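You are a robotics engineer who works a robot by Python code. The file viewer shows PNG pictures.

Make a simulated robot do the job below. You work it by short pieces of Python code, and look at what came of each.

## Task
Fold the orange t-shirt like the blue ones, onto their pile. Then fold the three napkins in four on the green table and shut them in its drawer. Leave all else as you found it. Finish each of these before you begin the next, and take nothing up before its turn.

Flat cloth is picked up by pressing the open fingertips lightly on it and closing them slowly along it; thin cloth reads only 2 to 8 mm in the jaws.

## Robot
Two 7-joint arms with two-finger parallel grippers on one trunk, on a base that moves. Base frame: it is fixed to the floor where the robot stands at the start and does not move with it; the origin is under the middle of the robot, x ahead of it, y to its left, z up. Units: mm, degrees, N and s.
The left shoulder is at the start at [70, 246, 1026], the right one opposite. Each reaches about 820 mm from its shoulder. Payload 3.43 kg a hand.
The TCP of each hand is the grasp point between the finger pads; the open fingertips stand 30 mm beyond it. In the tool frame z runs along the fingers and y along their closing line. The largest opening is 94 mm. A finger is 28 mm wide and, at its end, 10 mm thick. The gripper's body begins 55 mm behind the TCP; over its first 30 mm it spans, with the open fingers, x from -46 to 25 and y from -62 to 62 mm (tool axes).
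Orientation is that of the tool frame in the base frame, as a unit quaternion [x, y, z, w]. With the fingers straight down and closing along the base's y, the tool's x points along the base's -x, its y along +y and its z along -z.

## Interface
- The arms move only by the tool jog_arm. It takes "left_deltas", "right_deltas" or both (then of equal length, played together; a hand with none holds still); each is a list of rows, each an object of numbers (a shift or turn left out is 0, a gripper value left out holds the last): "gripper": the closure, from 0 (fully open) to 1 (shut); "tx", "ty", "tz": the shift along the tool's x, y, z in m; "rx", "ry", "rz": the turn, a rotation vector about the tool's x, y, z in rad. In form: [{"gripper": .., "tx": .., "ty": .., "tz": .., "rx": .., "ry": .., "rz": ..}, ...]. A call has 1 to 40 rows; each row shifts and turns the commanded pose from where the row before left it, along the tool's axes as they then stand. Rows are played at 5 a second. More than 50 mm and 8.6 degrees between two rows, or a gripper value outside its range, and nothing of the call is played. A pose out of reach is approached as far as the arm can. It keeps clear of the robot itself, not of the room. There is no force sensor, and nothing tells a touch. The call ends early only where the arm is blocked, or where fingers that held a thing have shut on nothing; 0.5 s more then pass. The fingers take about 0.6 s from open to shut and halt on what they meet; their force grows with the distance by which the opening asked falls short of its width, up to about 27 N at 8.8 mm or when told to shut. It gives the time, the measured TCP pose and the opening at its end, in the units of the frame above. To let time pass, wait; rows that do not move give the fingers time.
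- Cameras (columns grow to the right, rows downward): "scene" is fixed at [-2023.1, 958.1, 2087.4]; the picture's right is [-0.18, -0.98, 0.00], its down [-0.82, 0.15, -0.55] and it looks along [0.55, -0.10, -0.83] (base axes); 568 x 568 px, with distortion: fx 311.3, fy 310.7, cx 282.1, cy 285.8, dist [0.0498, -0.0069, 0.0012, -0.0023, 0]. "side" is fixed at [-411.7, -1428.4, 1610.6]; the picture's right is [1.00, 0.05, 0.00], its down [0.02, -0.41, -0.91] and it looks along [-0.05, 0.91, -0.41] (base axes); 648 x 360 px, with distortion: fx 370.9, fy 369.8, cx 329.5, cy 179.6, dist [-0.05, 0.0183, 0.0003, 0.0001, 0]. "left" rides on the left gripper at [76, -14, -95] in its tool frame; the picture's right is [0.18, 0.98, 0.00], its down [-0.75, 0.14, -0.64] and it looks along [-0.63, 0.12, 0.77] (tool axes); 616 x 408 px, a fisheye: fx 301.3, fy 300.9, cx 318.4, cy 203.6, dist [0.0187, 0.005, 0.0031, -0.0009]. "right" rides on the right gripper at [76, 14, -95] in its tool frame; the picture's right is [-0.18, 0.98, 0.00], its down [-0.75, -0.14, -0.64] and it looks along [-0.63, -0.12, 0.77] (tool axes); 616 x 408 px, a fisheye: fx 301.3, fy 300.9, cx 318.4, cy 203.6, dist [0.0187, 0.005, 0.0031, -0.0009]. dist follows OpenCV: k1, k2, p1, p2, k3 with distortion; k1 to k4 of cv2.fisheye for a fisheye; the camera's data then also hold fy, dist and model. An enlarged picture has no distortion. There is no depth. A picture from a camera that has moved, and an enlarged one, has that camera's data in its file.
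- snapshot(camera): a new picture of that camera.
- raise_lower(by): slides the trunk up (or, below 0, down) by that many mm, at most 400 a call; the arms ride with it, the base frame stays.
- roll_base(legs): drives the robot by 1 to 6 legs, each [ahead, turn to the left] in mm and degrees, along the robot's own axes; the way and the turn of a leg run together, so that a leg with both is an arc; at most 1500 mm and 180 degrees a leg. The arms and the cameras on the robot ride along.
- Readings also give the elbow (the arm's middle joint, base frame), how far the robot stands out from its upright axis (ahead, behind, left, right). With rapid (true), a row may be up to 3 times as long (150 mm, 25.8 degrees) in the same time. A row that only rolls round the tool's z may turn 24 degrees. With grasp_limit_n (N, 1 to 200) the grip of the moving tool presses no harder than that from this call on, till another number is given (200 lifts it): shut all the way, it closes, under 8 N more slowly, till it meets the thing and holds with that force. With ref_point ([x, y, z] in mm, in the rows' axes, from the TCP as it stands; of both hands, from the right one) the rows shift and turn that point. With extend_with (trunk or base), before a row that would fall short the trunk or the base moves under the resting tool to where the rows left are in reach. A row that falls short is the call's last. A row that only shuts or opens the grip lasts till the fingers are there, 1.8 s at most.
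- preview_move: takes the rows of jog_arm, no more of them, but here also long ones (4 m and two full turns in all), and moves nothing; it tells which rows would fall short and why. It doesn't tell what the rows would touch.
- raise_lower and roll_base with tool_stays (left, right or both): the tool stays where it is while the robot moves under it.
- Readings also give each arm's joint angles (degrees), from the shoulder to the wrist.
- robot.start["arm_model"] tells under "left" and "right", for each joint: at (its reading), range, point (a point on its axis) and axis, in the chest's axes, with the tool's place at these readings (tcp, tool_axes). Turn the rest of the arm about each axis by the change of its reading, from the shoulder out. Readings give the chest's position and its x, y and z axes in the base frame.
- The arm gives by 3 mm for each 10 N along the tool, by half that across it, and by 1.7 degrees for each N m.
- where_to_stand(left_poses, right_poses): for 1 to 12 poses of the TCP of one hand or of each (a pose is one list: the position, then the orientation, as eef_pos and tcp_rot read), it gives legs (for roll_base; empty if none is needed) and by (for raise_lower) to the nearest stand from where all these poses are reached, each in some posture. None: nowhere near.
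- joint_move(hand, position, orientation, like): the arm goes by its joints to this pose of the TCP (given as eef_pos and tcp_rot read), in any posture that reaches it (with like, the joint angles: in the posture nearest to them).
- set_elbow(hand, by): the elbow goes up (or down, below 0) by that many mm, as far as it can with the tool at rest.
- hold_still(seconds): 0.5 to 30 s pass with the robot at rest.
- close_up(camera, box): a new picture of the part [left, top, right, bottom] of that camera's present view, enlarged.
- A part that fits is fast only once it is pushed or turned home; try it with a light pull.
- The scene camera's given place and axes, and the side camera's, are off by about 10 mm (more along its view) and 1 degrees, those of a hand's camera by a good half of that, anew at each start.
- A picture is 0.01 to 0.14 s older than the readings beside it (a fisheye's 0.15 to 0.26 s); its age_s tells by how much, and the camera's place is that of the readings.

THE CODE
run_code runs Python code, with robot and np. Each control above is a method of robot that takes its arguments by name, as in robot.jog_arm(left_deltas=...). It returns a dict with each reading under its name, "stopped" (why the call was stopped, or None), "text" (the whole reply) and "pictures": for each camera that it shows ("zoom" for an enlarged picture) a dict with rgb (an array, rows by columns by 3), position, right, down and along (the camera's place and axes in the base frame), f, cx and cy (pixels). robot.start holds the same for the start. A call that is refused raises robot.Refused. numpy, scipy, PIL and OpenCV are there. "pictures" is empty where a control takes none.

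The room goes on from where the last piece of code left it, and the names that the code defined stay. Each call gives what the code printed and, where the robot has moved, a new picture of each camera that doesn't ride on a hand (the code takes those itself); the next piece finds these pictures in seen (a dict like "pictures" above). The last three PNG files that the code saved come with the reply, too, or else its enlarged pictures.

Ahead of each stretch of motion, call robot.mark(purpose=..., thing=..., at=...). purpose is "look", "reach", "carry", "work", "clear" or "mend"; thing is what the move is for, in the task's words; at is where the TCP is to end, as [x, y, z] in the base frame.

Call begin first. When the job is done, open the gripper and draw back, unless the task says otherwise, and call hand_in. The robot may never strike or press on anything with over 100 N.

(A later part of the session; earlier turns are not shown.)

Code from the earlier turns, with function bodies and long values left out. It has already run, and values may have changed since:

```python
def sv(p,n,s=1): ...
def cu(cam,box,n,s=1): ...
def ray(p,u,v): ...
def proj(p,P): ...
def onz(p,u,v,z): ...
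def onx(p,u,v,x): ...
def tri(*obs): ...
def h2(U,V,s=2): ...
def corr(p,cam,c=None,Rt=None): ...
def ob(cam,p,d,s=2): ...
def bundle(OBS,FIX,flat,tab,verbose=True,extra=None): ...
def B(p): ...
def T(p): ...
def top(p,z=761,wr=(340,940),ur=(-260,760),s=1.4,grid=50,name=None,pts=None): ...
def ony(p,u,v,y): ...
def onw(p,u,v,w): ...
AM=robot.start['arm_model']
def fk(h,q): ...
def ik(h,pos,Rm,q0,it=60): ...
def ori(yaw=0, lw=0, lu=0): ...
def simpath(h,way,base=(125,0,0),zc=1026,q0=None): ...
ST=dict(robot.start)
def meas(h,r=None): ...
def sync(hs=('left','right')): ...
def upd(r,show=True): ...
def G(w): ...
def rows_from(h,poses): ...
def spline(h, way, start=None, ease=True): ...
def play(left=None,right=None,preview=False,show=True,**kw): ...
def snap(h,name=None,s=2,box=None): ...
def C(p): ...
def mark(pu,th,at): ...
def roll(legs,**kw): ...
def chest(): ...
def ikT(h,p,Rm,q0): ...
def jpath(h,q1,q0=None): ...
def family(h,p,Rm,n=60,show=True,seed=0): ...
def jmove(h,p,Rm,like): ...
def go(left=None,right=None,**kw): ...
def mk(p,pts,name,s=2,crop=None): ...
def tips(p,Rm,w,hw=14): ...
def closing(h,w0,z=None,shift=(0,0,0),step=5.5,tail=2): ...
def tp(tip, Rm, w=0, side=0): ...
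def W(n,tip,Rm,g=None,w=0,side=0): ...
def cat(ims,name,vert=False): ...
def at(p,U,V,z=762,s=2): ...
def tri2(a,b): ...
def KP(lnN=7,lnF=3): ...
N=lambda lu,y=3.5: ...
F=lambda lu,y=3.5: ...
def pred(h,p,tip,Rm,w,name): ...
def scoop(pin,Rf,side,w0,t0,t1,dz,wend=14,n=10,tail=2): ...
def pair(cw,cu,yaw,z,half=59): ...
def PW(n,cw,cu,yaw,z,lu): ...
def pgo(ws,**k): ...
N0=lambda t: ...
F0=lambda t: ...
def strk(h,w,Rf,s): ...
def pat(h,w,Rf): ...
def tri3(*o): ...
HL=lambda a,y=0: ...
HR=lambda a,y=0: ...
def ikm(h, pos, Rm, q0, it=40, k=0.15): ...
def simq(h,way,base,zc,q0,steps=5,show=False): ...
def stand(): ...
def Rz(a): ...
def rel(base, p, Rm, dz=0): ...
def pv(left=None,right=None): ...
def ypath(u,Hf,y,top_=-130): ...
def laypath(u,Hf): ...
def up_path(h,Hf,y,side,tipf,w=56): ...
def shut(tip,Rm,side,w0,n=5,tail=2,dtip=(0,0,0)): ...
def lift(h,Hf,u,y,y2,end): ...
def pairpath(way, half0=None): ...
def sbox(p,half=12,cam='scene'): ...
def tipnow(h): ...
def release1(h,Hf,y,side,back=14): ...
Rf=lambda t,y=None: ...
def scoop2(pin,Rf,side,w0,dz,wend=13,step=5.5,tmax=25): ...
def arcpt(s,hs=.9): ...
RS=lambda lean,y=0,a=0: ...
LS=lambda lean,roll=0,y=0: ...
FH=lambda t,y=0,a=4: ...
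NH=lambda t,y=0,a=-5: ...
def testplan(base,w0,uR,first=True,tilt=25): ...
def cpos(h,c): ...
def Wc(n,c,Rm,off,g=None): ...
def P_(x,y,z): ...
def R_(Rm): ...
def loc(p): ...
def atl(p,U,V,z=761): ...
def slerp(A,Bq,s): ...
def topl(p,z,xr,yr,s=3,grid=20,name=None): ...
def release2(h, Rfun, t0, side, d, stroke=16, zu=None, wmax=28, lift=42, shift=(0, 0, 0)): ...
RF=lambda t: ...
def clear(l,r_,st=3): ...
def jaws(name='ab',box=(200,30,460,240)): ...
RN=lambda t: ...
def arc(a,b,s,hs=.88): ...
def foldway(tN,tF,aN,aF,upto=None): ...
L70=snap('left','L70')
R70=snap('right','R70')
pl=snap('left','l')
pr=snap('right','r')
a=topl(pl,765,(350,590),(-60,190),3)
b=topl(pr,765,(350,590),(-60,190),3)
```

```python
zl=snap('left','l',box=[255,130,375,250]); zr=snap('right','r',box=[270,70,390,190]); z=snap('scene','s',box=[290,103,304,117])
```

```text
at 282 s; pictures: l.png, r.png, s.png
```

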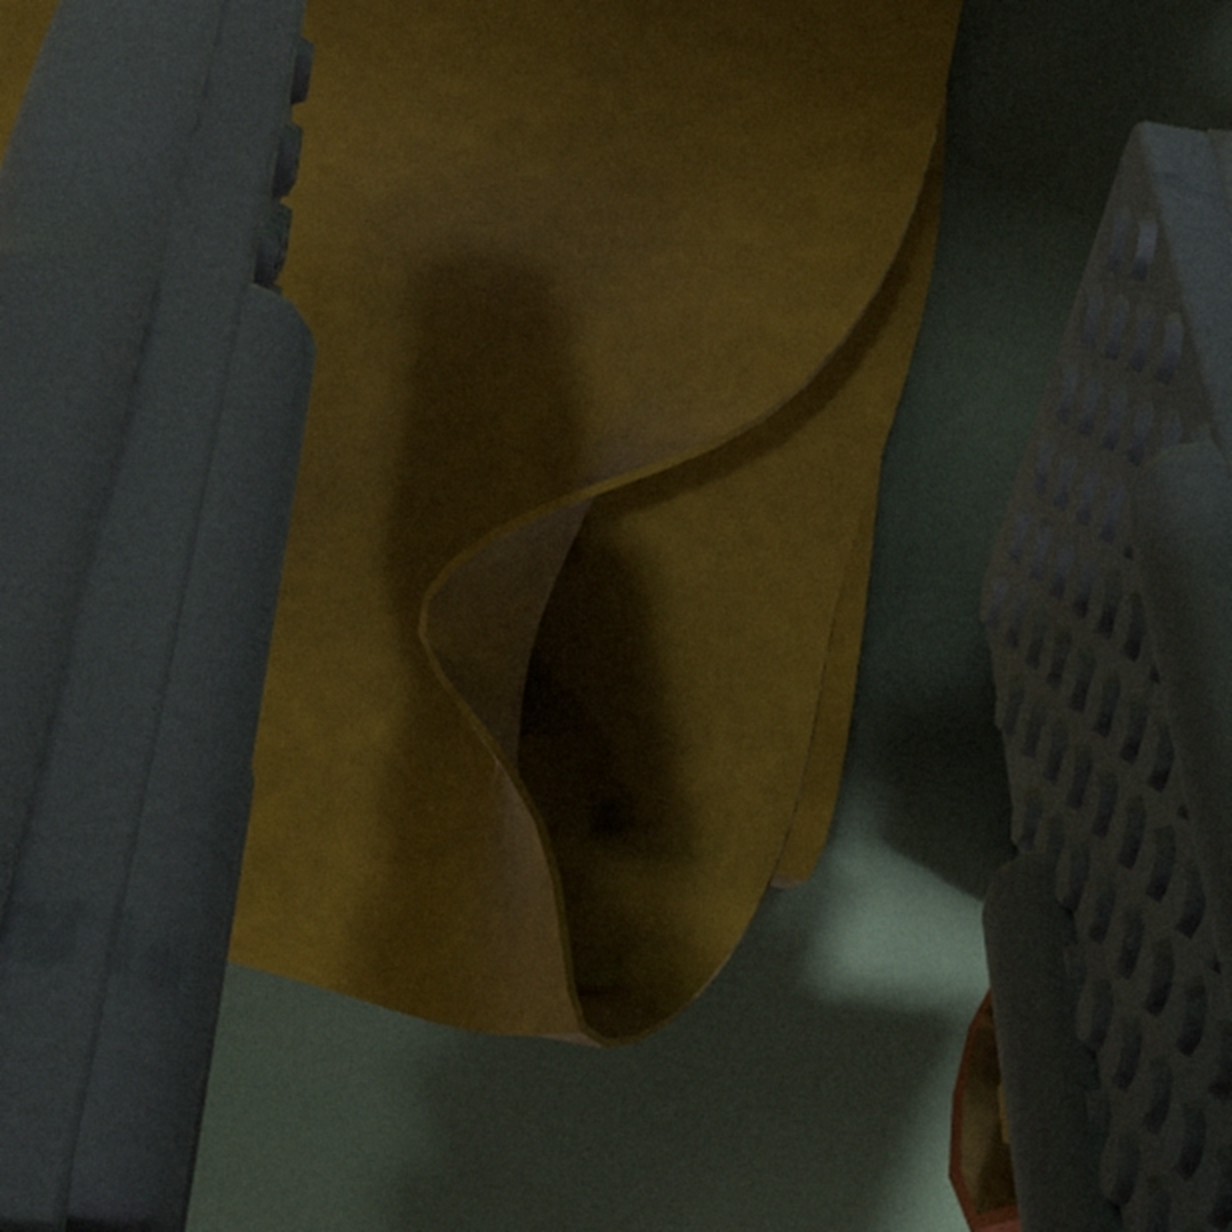

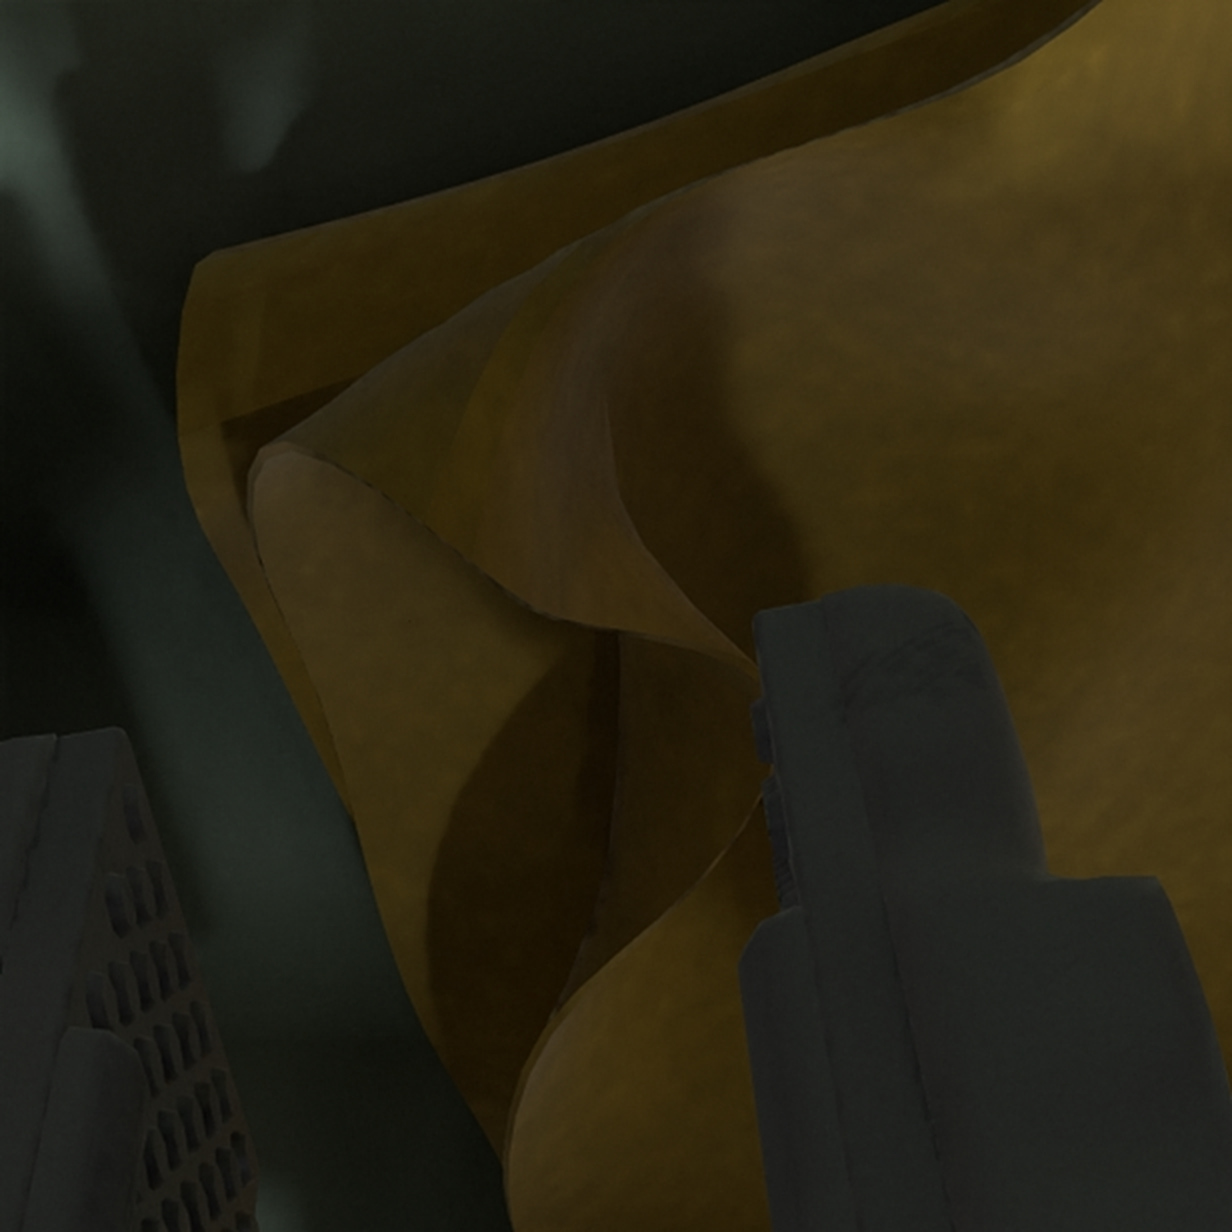

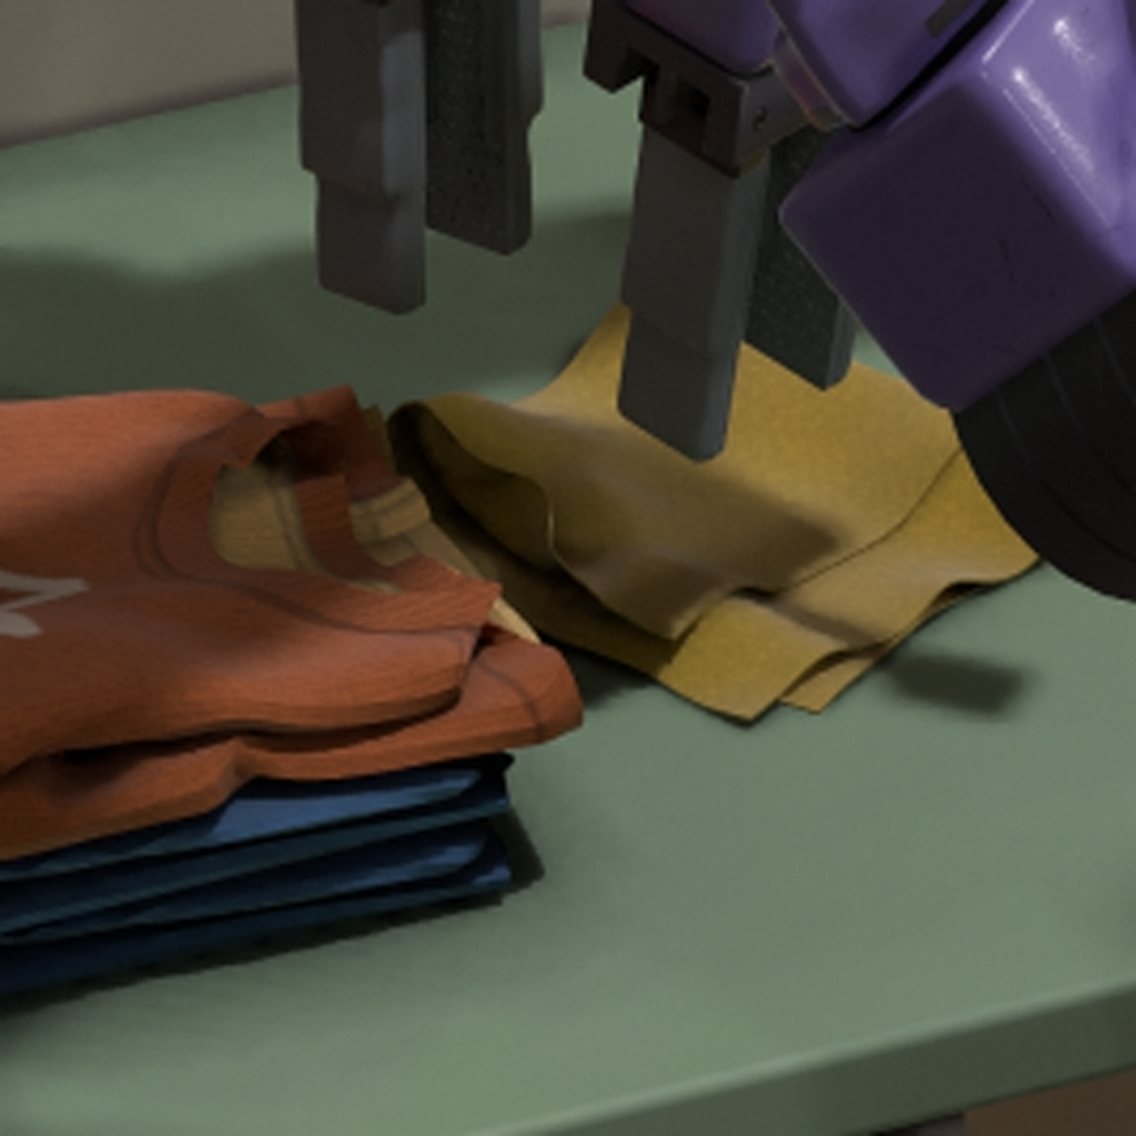

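```python
print(loc(tipnow('left')),loc(tipnow('right')))
print(loc(tri2((zl,605,1045),(zr,275,445))[0]), loc(tri2((zl,423,620),(zr,778,740))[0]))
RL=R_(NH(0,11,-4)); RR=R_(FH(0,11,8))
l=spline('left',[W(4,P_(428,98,790),RL,G(14)),W(4,P_(431,98,764.7),RL,G(14))])
r=spline('right',[W(4,P_(522,62,790),RR,G(14)),W(4,P_(522,58,764.3),RR,G(14))])
l2=spline('left',[W(6,P_(405,94,764.7),RL,G(14)),W(4,P_(400,94,815),RL,G(20))],start=l[-1])
r2=[r[-1]]*7+spline('right',[W(3,P_(522,58,815),RR,G(20))],start=r[-1])
play(l+l2,r+r2,preview=True); print(clear(l+l2,r+r2))
```

```text
[413.3  94.5 822. ] [500.3 121.4 829. ]
[508.  129.5 792.2] [479.8 100.  780.6]
left_deltas 18 rows, max 17.1 1.0
right_deltas 18 rows, max 23.4 1.3
every row is in reach
[102, 117, 115, 122, 136, 142, 144]
at 282 s; pictures: scene, side
```

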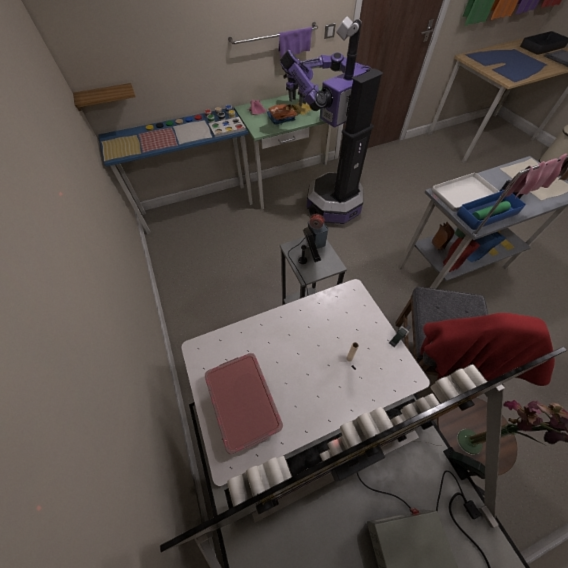

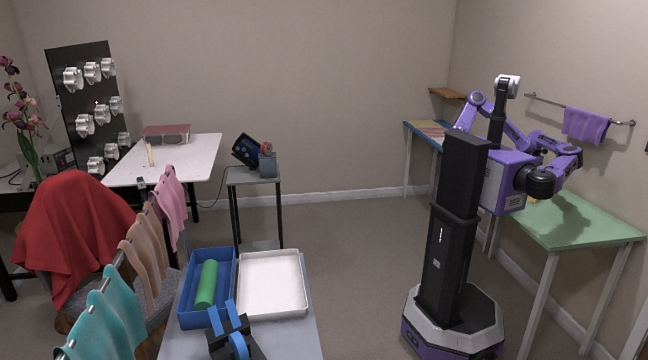

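```python
mark('work','yellow napkin',l2[5][0])
play(l+l2[:6],r+r2[:6])
pl=snap('left','l'); pr=snap('right','r'); z=snap('scene','s',box=[286,99,310,123])
```

```text
t 285.1 stopped None base [201.2  51.9] 14.2 chest z 1024.3
  left [569.  240.5 794.4] err [ 0.1 -1.  -0.2] 0.5 w 13.8 q [132, 22, 42, 122, -55, -57, 104] elb [ 399.  447. 1193.]
  right [695.8 237.8 794.5] err [-0.9 -0.1  0.5] 0.2 w 13.4 q [93, -2, 78, 58, -43, -104, -100] elb [ 597.  -61. 1031.]
at 285 s; pictures: scene, side, l.png, r.png, s.png
```

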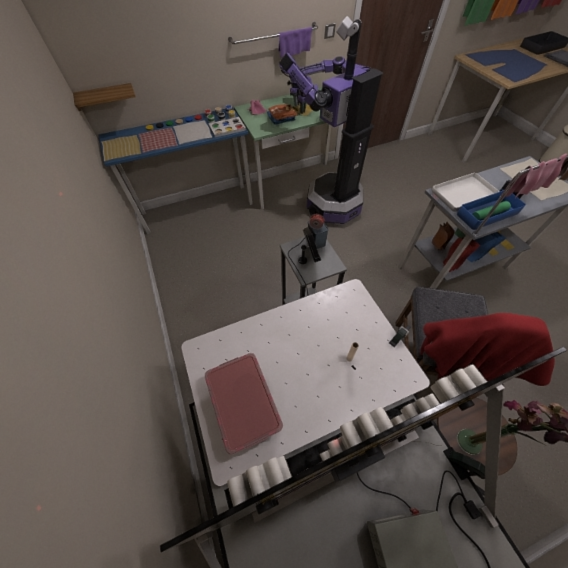

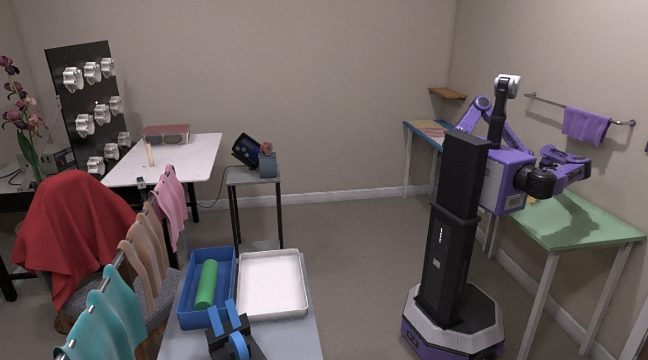

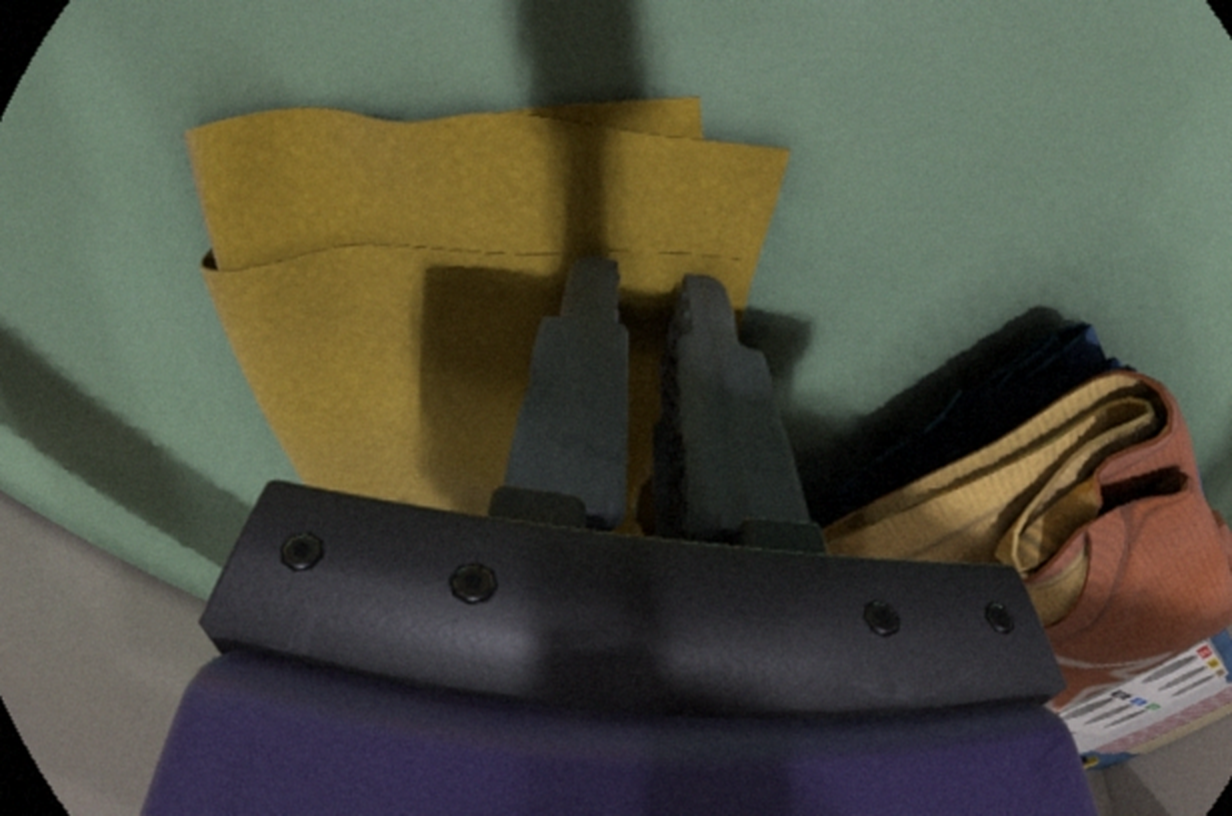

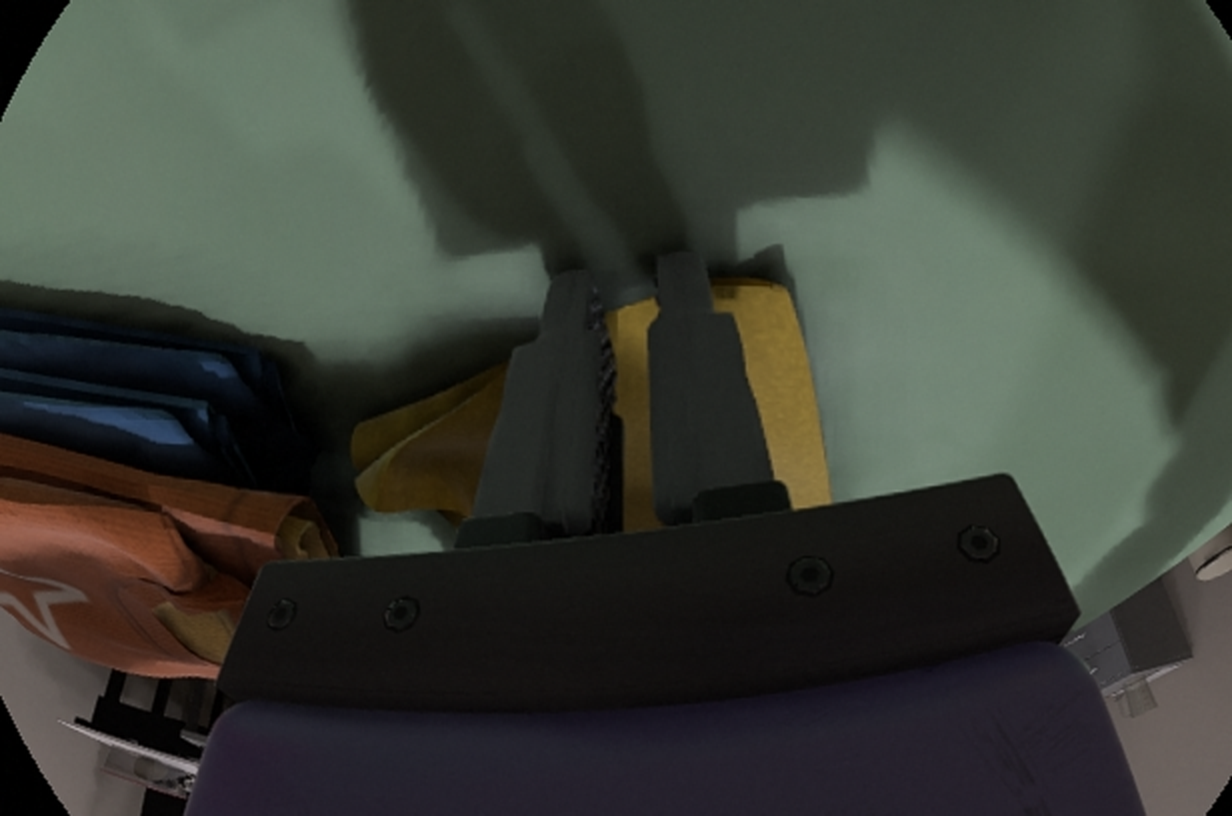

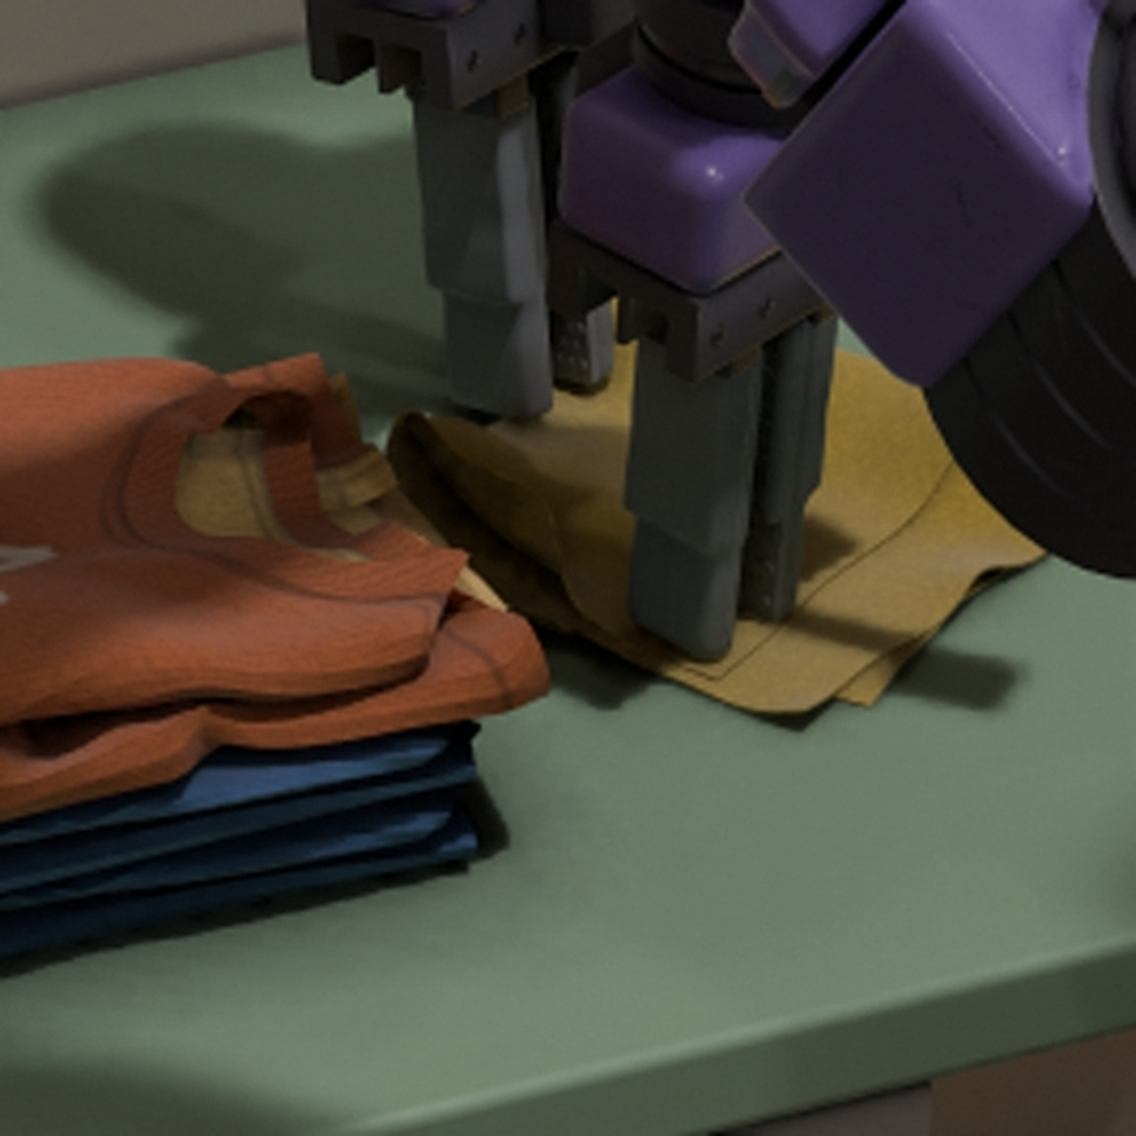

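```python
RR2=R_(FH(0,11,10))
r=spline('right',[W(2,P_(512,60,772),RR2,G(14)),W(3,P_(494,78,769),RR2,G(14)),W(5,P_(490,116,767),RR2,G(14))])
l=spline('left',[W(2,P_(405,94,763.5),RL,G(14))])
print(clear(l,r))
mark('work','yellow napkin',r[-1][0])
go(l,r)
pl=snap('left','l'); pr=snap('right','r'); z=snap('scene','s',box=[286,99,310,123])
```

```text
[136, 116, 107, 98, 98]
t 287.6 stopped None base [201.2  51.9] 14.2 chest z 1025.2
  left [568.7 240.4 793.8] err [-0.1 -1.   0.4] 0.4 w 13.8 q [132, 22, 42, 122, -55, -57, 104] elb [ 400.  446. 1193.]
  right [651.7 286.7 797. ] err [-0.7 -0.   0.5] 0.1 w 13.4 q [92, -12, 78, 50, -39, -107, -96] elb [ 575.  -15. 1028.]
at 288 s; pictures: scene, side, l.png, r.png, s.png
```

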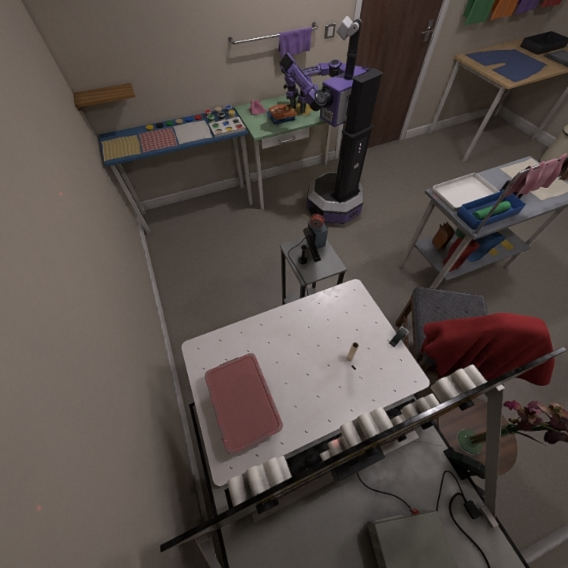

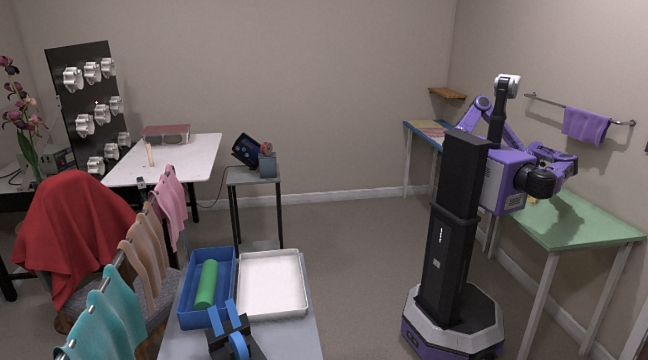

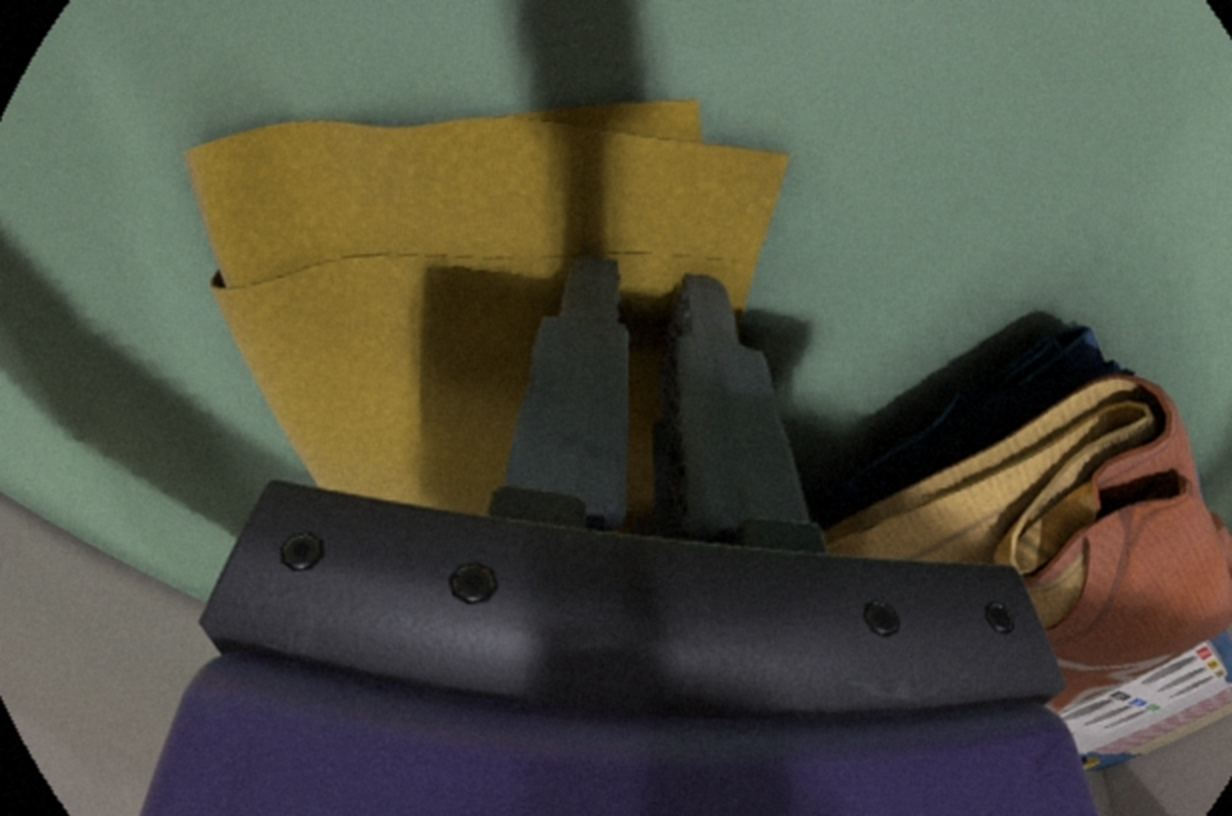

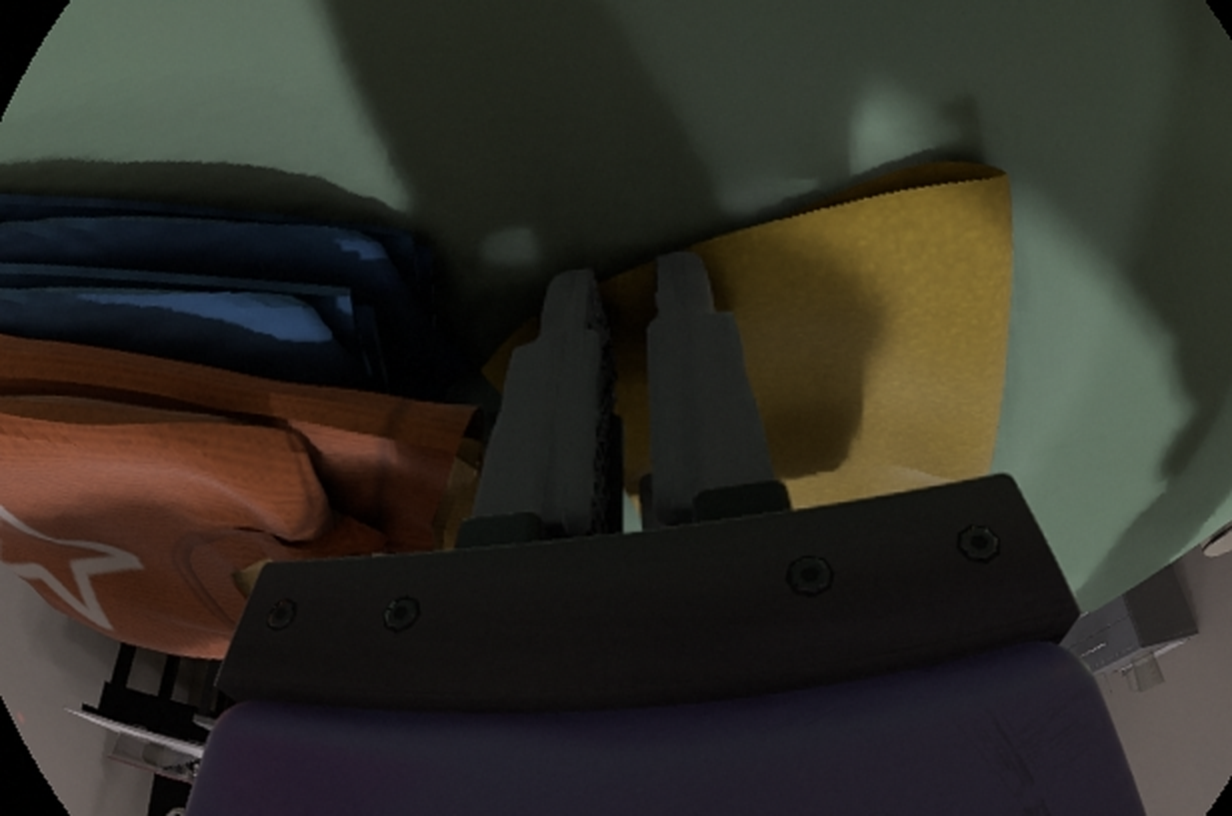

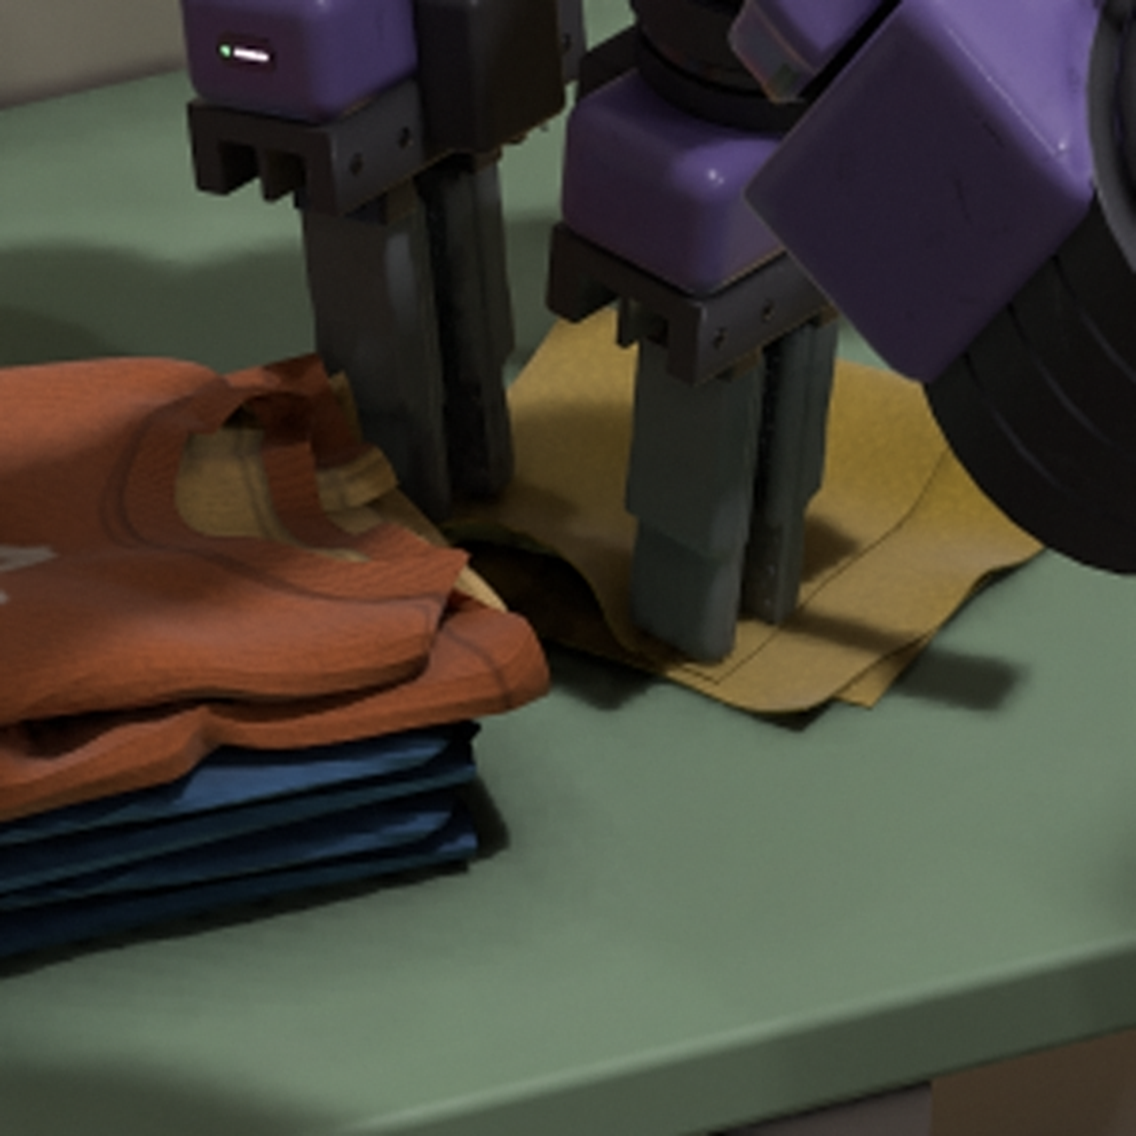

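```python
tL=np.array([823.7,306,1093.5]); tR=np.array([822,95,1100.])
def pre(Hf,y,t): return t-Hf(-130,y)[:,2]*95+[0,0,20]
l=spline('left',[W(2,P_(403,94,764.5),RL,G(14)),W(3,P_(392,92,768),RL,G(14)),W(3,P_(388,92,815),RL,G(14))])
r=spline('right',[W(2,P_(490,114,763.5),RR2,G(14)),W(4,P_(490,114,763.5),RR2,G(14)),W(2,P_(492,108,795),RR2,G(14))])
l2=spline('left',[W(3,[550,250,865],ori(8,-8),G(25)),W(6,[570,300,910],ori(-40,-25),G(50)),W(7,[650,310,965],HL(-58,6),G(56)),W(7,pre(HL,4,tL),HL(-100,4),G(56),56,1)],start=l[-1])
r2=spline('right',[W(3,[670,235,850],ori(188,5),G(25)),W(6,[675,130,900],ori(142,-20),G(50)),W(7,[690,90,965],HR(-55,14),G(56)),W(7,pre(HR,12,tR),HR(-100,12),G(56),56,-1)],start=r[-1])
play(l+l2,r+r2,preview=True); print(clear(l+l2,r+r2))
for h,x in(('left',l+l2),('right',r+r2)):
    simq(h,[(a[0],a[1]) for a in x[8::4]+[x[-1]]],stand(),1025,ST[h+'_joint angles'],3,True)
```

```text
left_deltas 31 rows, max 20.9 8.5
right_deltas 31 rows, max 28.6 8.7
every row is in reach
[99, 106, 113, 136, 150, 190, 215, 230, 234, 234, 231, 231]
left [550. 238. 859.] err 0.0 [131.  34.  56. 127. -51. -76. 106.] marg 17.0 4 elbow [ 369.  496. 1178.] wrist [ 533.  234. 1048.]
left [547. 267. 912.] err 0.2 [130.  48.  66. 133. -54. -88.  84.] marg 11.0 4 elbow [ 326.  542. 1152.] wrist [ 503.  262. 1097.]
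left [557. 300. 937.] err 0.1 [127.  61.  71. 138. -64. -89.  49.] marg 6.0 4 elbow [ 283.  574. 1117.] wrist [ 477.  300. 1109.]
left [589. 306. 963.] err 0.0 [126.  60.  72. 142. -85. -89.  34.] marg 2.0 4 elbow [ 287.  573. 1117.] wrist [ 460.  285. 1100.]
left [638. 307. 987.] err 0.0 [ 121.   61.   70.  142. -117.  -81.   20.] marg 2.0 4 elbow [ 294.  575. 1102.] wrist [ 468.  290. 1070.]
left [ 707.  301. 1013.] err 0.0 [ 122.   49.   57.  132. -154.  -78.   42.] marg 10.0 5 elbow [ 337.  550. 1122.] wrist [ 517.  286. 1020.]
left [ 726.  299. 1020.] err 0.0 [ 141.   24.   31.  127. -158.  -89.   80.] marg 6.0 5 elbow [ 367.  457. 1218.] wrist [540. 286. 987.]
right [662. 269. 840.] err 0.0 [  96.   -6.   81.   59.  -38. -109.  -87.] marg 17.0 2 elbow [ 590.  -42. 1052.] wrist [ 688.  278. 1028.]
right [671. 198. 899.] err 0.2 [110.  13.  77.  87. -44. -97. -58.] marg 36.0 2 elbow [ 604. -139. 1118.] wrist [ 660.  190. 1089.]
right [665. 130. 928.] err 0.1 [126.  23.  68. 109. -54. -90. -20.] marg 35.0 4 elbow [ 574. -197. 1180.] wrist [ 600.  130. 1107.]
right [665.  97. 960.] err 0.0 [128.  36.  71. 128. -77. -88.  12.] marg 16.0 4 elbow [ 562. -264. 1173.] wrist [ 549.   65. 1107.]
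right [669.  82. 990.] err 0.0 [127.  39.  70. 138. -98. -99.  45.] marg 6.0 4 elbow [ 561. -278. 1164.] wrist [ 507.   42. 1080.]
right [ 712.   76. 1019.] err 0.0 [ 125.   39.   61.  138. -128. -109.   58.] marg 6.0 4 elbow [ 570. -275. 1150.] wrist [ 526.   34. 1028.]
right [ 727.   75. 1026.] err 0.0 [ 126.   34.   52.  135. -138. -116.   70.] marg 9.0 4 elbow [ 573. -254. 1160.] wrist [544.  36. 993.]
at 288 s; pictures: scene, side
```

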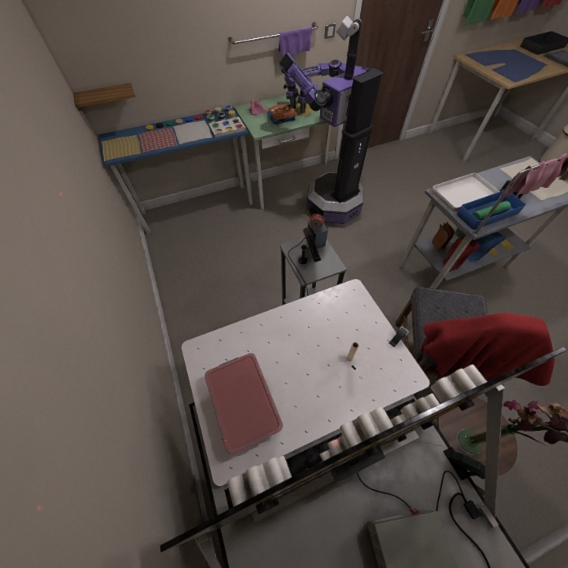

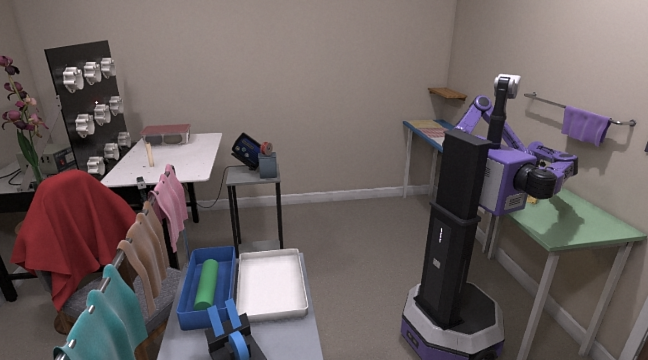

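```python
l2=spline('left',[W(3,[570,250,865],ori(10,-4),G(25)),W(7,[625,295,910],ori(-40,-22),G(50)),W(7,[690,305,965],HL(-58,6),G(56)),W(7,pre(HL,4,tL),HL(-100,4),G(56),56,1)],start=l[-1])
r2=spline('right',[W(3,[680,235,850],ori(190,5),G(25)),W(7,[700,130,900],ori(142,-18),G(50)),W(7,[720,90,965],HR(-55,14),G(56)),W(7,pre(HR,12,tR),HR(-100,12),G(56),56,-1)],start=r[-1])
def up2(h,Hf,y,side,t,start=None,w=56,a=-130):
    t=np.array(t,float); ax=Hf(a,y)[:,2]
    return spline(h,[W(5,t-ax*42,Hf(a+6,y),w=w,side=side),W(4,t,Hf(a,y),w=w,side=side)],start=start)
l3=up2('left',HL,4,1,tL,l2[-1]); r3=up2('right',HR,12,-1,tR,r2[-1])
play(l+l2,r+r2,preview=True)
print(pv((l+l2+l3)[1::2]+[l3[-1]],(r+r2+r3)[1::2]+[r3[-1]])['text'])
for h,x in(('left',l+l2+l3),('right',r+r2+r3)):
    simq(h,[(a[0],a[1]) for a in x[8::4]+[x[-1]]],stand(),1025,ST[h+'_joint angles'],3,True)
print(AM['left']['range'])
```

```text
left_deltas 32 rows, max 21.7 8.2
right_deltas 32 rows, max 30.1 7.8
every row is in reach
every row is in reach
left [556. 239. 859.] err 0.0 [130.  34.  56. 125. -49. -77. 105.] marg 19.0 4 elbow [ 373.  495. 1176.] wrist [ 544.  235. 1049.]
left [580. 264. 911.] err 0.0 [129.  41.  63. 123. -48. -87.  81.] marg 21.0 4 elbow [ 351.  520. 1164.] wrist [ 550.  258. 1098.]
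left [607. 292. 932.] err 0.0 [126.  49.  69. 124. -59. -87.  51.] marg 20.0 4 elbow [ 330.  547. 1138.] wrist [ 543.  289. 1111.]
left [635. 300. 957.] err 0.0 [124.  51.  71. 129. -79. -86.  34.] marg 15.0 4 elbow [ 325.  552. 1132.] wrist [ 522.  280. 1108.]
left [665. 302. 981.] err 0.0 [ 121.   55.   71.  134. -109.  -79.   16.] marg 10.0 4 elbow [ 317.  562. 1114.] wrist [ 504.  286. 1081.]
left [ 706.  301. 1007.] err 0.1 [ 113.   53.   69.  132. -146.  -77.   30.] marg 12.0 4 elbow [ 336.  561. 1092.] wrist [ 518.  285. 1034.]
left [ 734.  300. 1020.] err 0.0 [ 142.   14.   26.  124. -155.  -96.   94.] marg 9.0 5 elbow [ 383.  413. 1233.] wrist [551. 287. 971.]
left [ 782.  303. 1027.] err 0.0 [ 131.   -1.   18.  105. -145. -118.  117.] marg 19.0 5 elbow [ 441.  352. 1195.] wrist [625. 292. 920.]
left [ 819.  306. 1053.] err 0.0 [ 128.   -5.   16.   93. -145. -115.  118.] marg 18.0 2 elbow [ 453.  336. 1180.] wrist [674. 296. 931.]
left [ 819.  306. 1053.] err 0.0 [ 128.   -5.   16.   93. -145. -115.  118.] marg 18.0 2 elbow [ 453.  336. 1180.] wrist [674. 296. 931.]
right [665. 269. 840.] err 0.0 [  96.   -6.   81.   58.  -38. -109.  -88.] marg 17.0 2 elbow [ 589.  -42. 1051.] wrist [ 691.  278. 1028.]
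right [686. 203. 898.] err 0.0 [108.  12.  78.  82. -42. -99. -64.] marg 35.0 2 elbow [ 606. -130. 1108.] wrist [ 681.  196. 1087.]
right [690. 141. 922.] err 0.0 [120.  22.  71. 101. -51. -92. -33.] marg 43.0 4 elbow [ 588. -191. 1157.] wrist [ 641.  137. 1105.]
right [693. 105. 952.] err 0.0 [128.  33.  68. 119. -72. -83.  -3.] marg 25.0 4 elbow [ 565. -251. 1176.] wrist [ 593.   77. 1111.]
right [696.  84. 982.] err 0.0 [127.  40.  69. 132. -95. -92.  35.] marg 12.0 4 elbow [ 561. -282. 1161.] wrist [ 545.   46. 1091.]
right [ 714.   77. 1013.] err 0.0 [ 124.   40.   64.  137. -123. -104.   52.] marg 7.0 4 elbow [ 568. -282. 1148.] wrist [ 531.   35. 1043.]
right [ 734.   76. 1026.] err 0.0 [ 129.   29.   47.  132. -139. -120.   77.] marg 12.0 4 elbow [ 571. -235. 1173.] wrist [554.  38. 978.]
right [ 782.   86. 1033.] err 0.0 [ 128.   13.   33.  115. -138. -134.  102.] marg 26.0 5 elbow [ 575. -159. 1181.] wrist [627.  54. 927.]
right [ 817.   94. 1059.] err 0.0 [ 129.    7.   28.  106. -138. -130.  106.] marg 26.0 5 elbow [ 567. -132. 1188.] wrist [675.  64. 937.]
right [ 817.   94. 1059.] err 0.0 [ 129.    7.   28.  106. -138. -130.  106.] marg 26.0 5 elbow [ 567. -132. 1188.] wrist [675.  64. 937.]
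[[-66.0, 170.0], [-23.0, 147.0], [-147.0, 147.0], [2.0, 144.0], [-164.0, 164.0], [-164.0, 164.0], [-172.0, 172.0]]
at 288 s; pictures: scene, side
```

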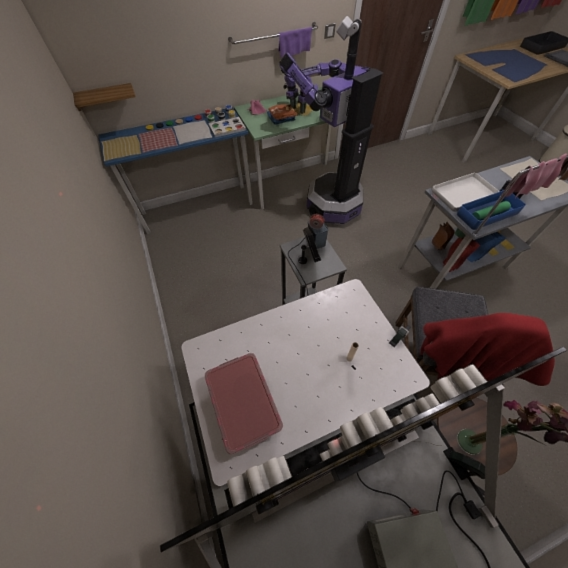

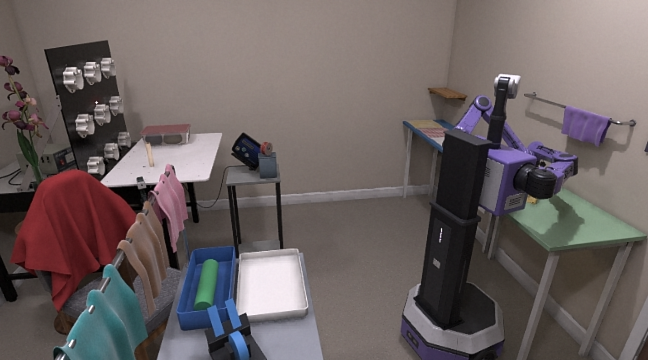

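```python
mark('clear','yellow napkin',l2[2][0])
play(l+l2[:3],r+r2[:3])
pl=snap('left','l'); pr=snap('right','r'); z=snap('scene','s',box=[286,99,310,123])
```

```text
t 290.3 stopped None base [201.1  51.9] 14.2 chest z 1024.1
  left [567.4 249.7 895.3] err [-0.5 -0.3  0.4] 0.1 w 25.0 q [140, 32, 50, 122, -39, -74, 85] elb [ 346.  482. 1210.]
  right [681.7 234.6 880. ] err [-0.9 -0.4  0.1] 0.2 w 24.6 q [103, 3, 79, 69, -36, -105, -79] elb [ 600.  -87. 1086.]
at 290 s; pictures: scene, side, l.png, r.png, s.png
```

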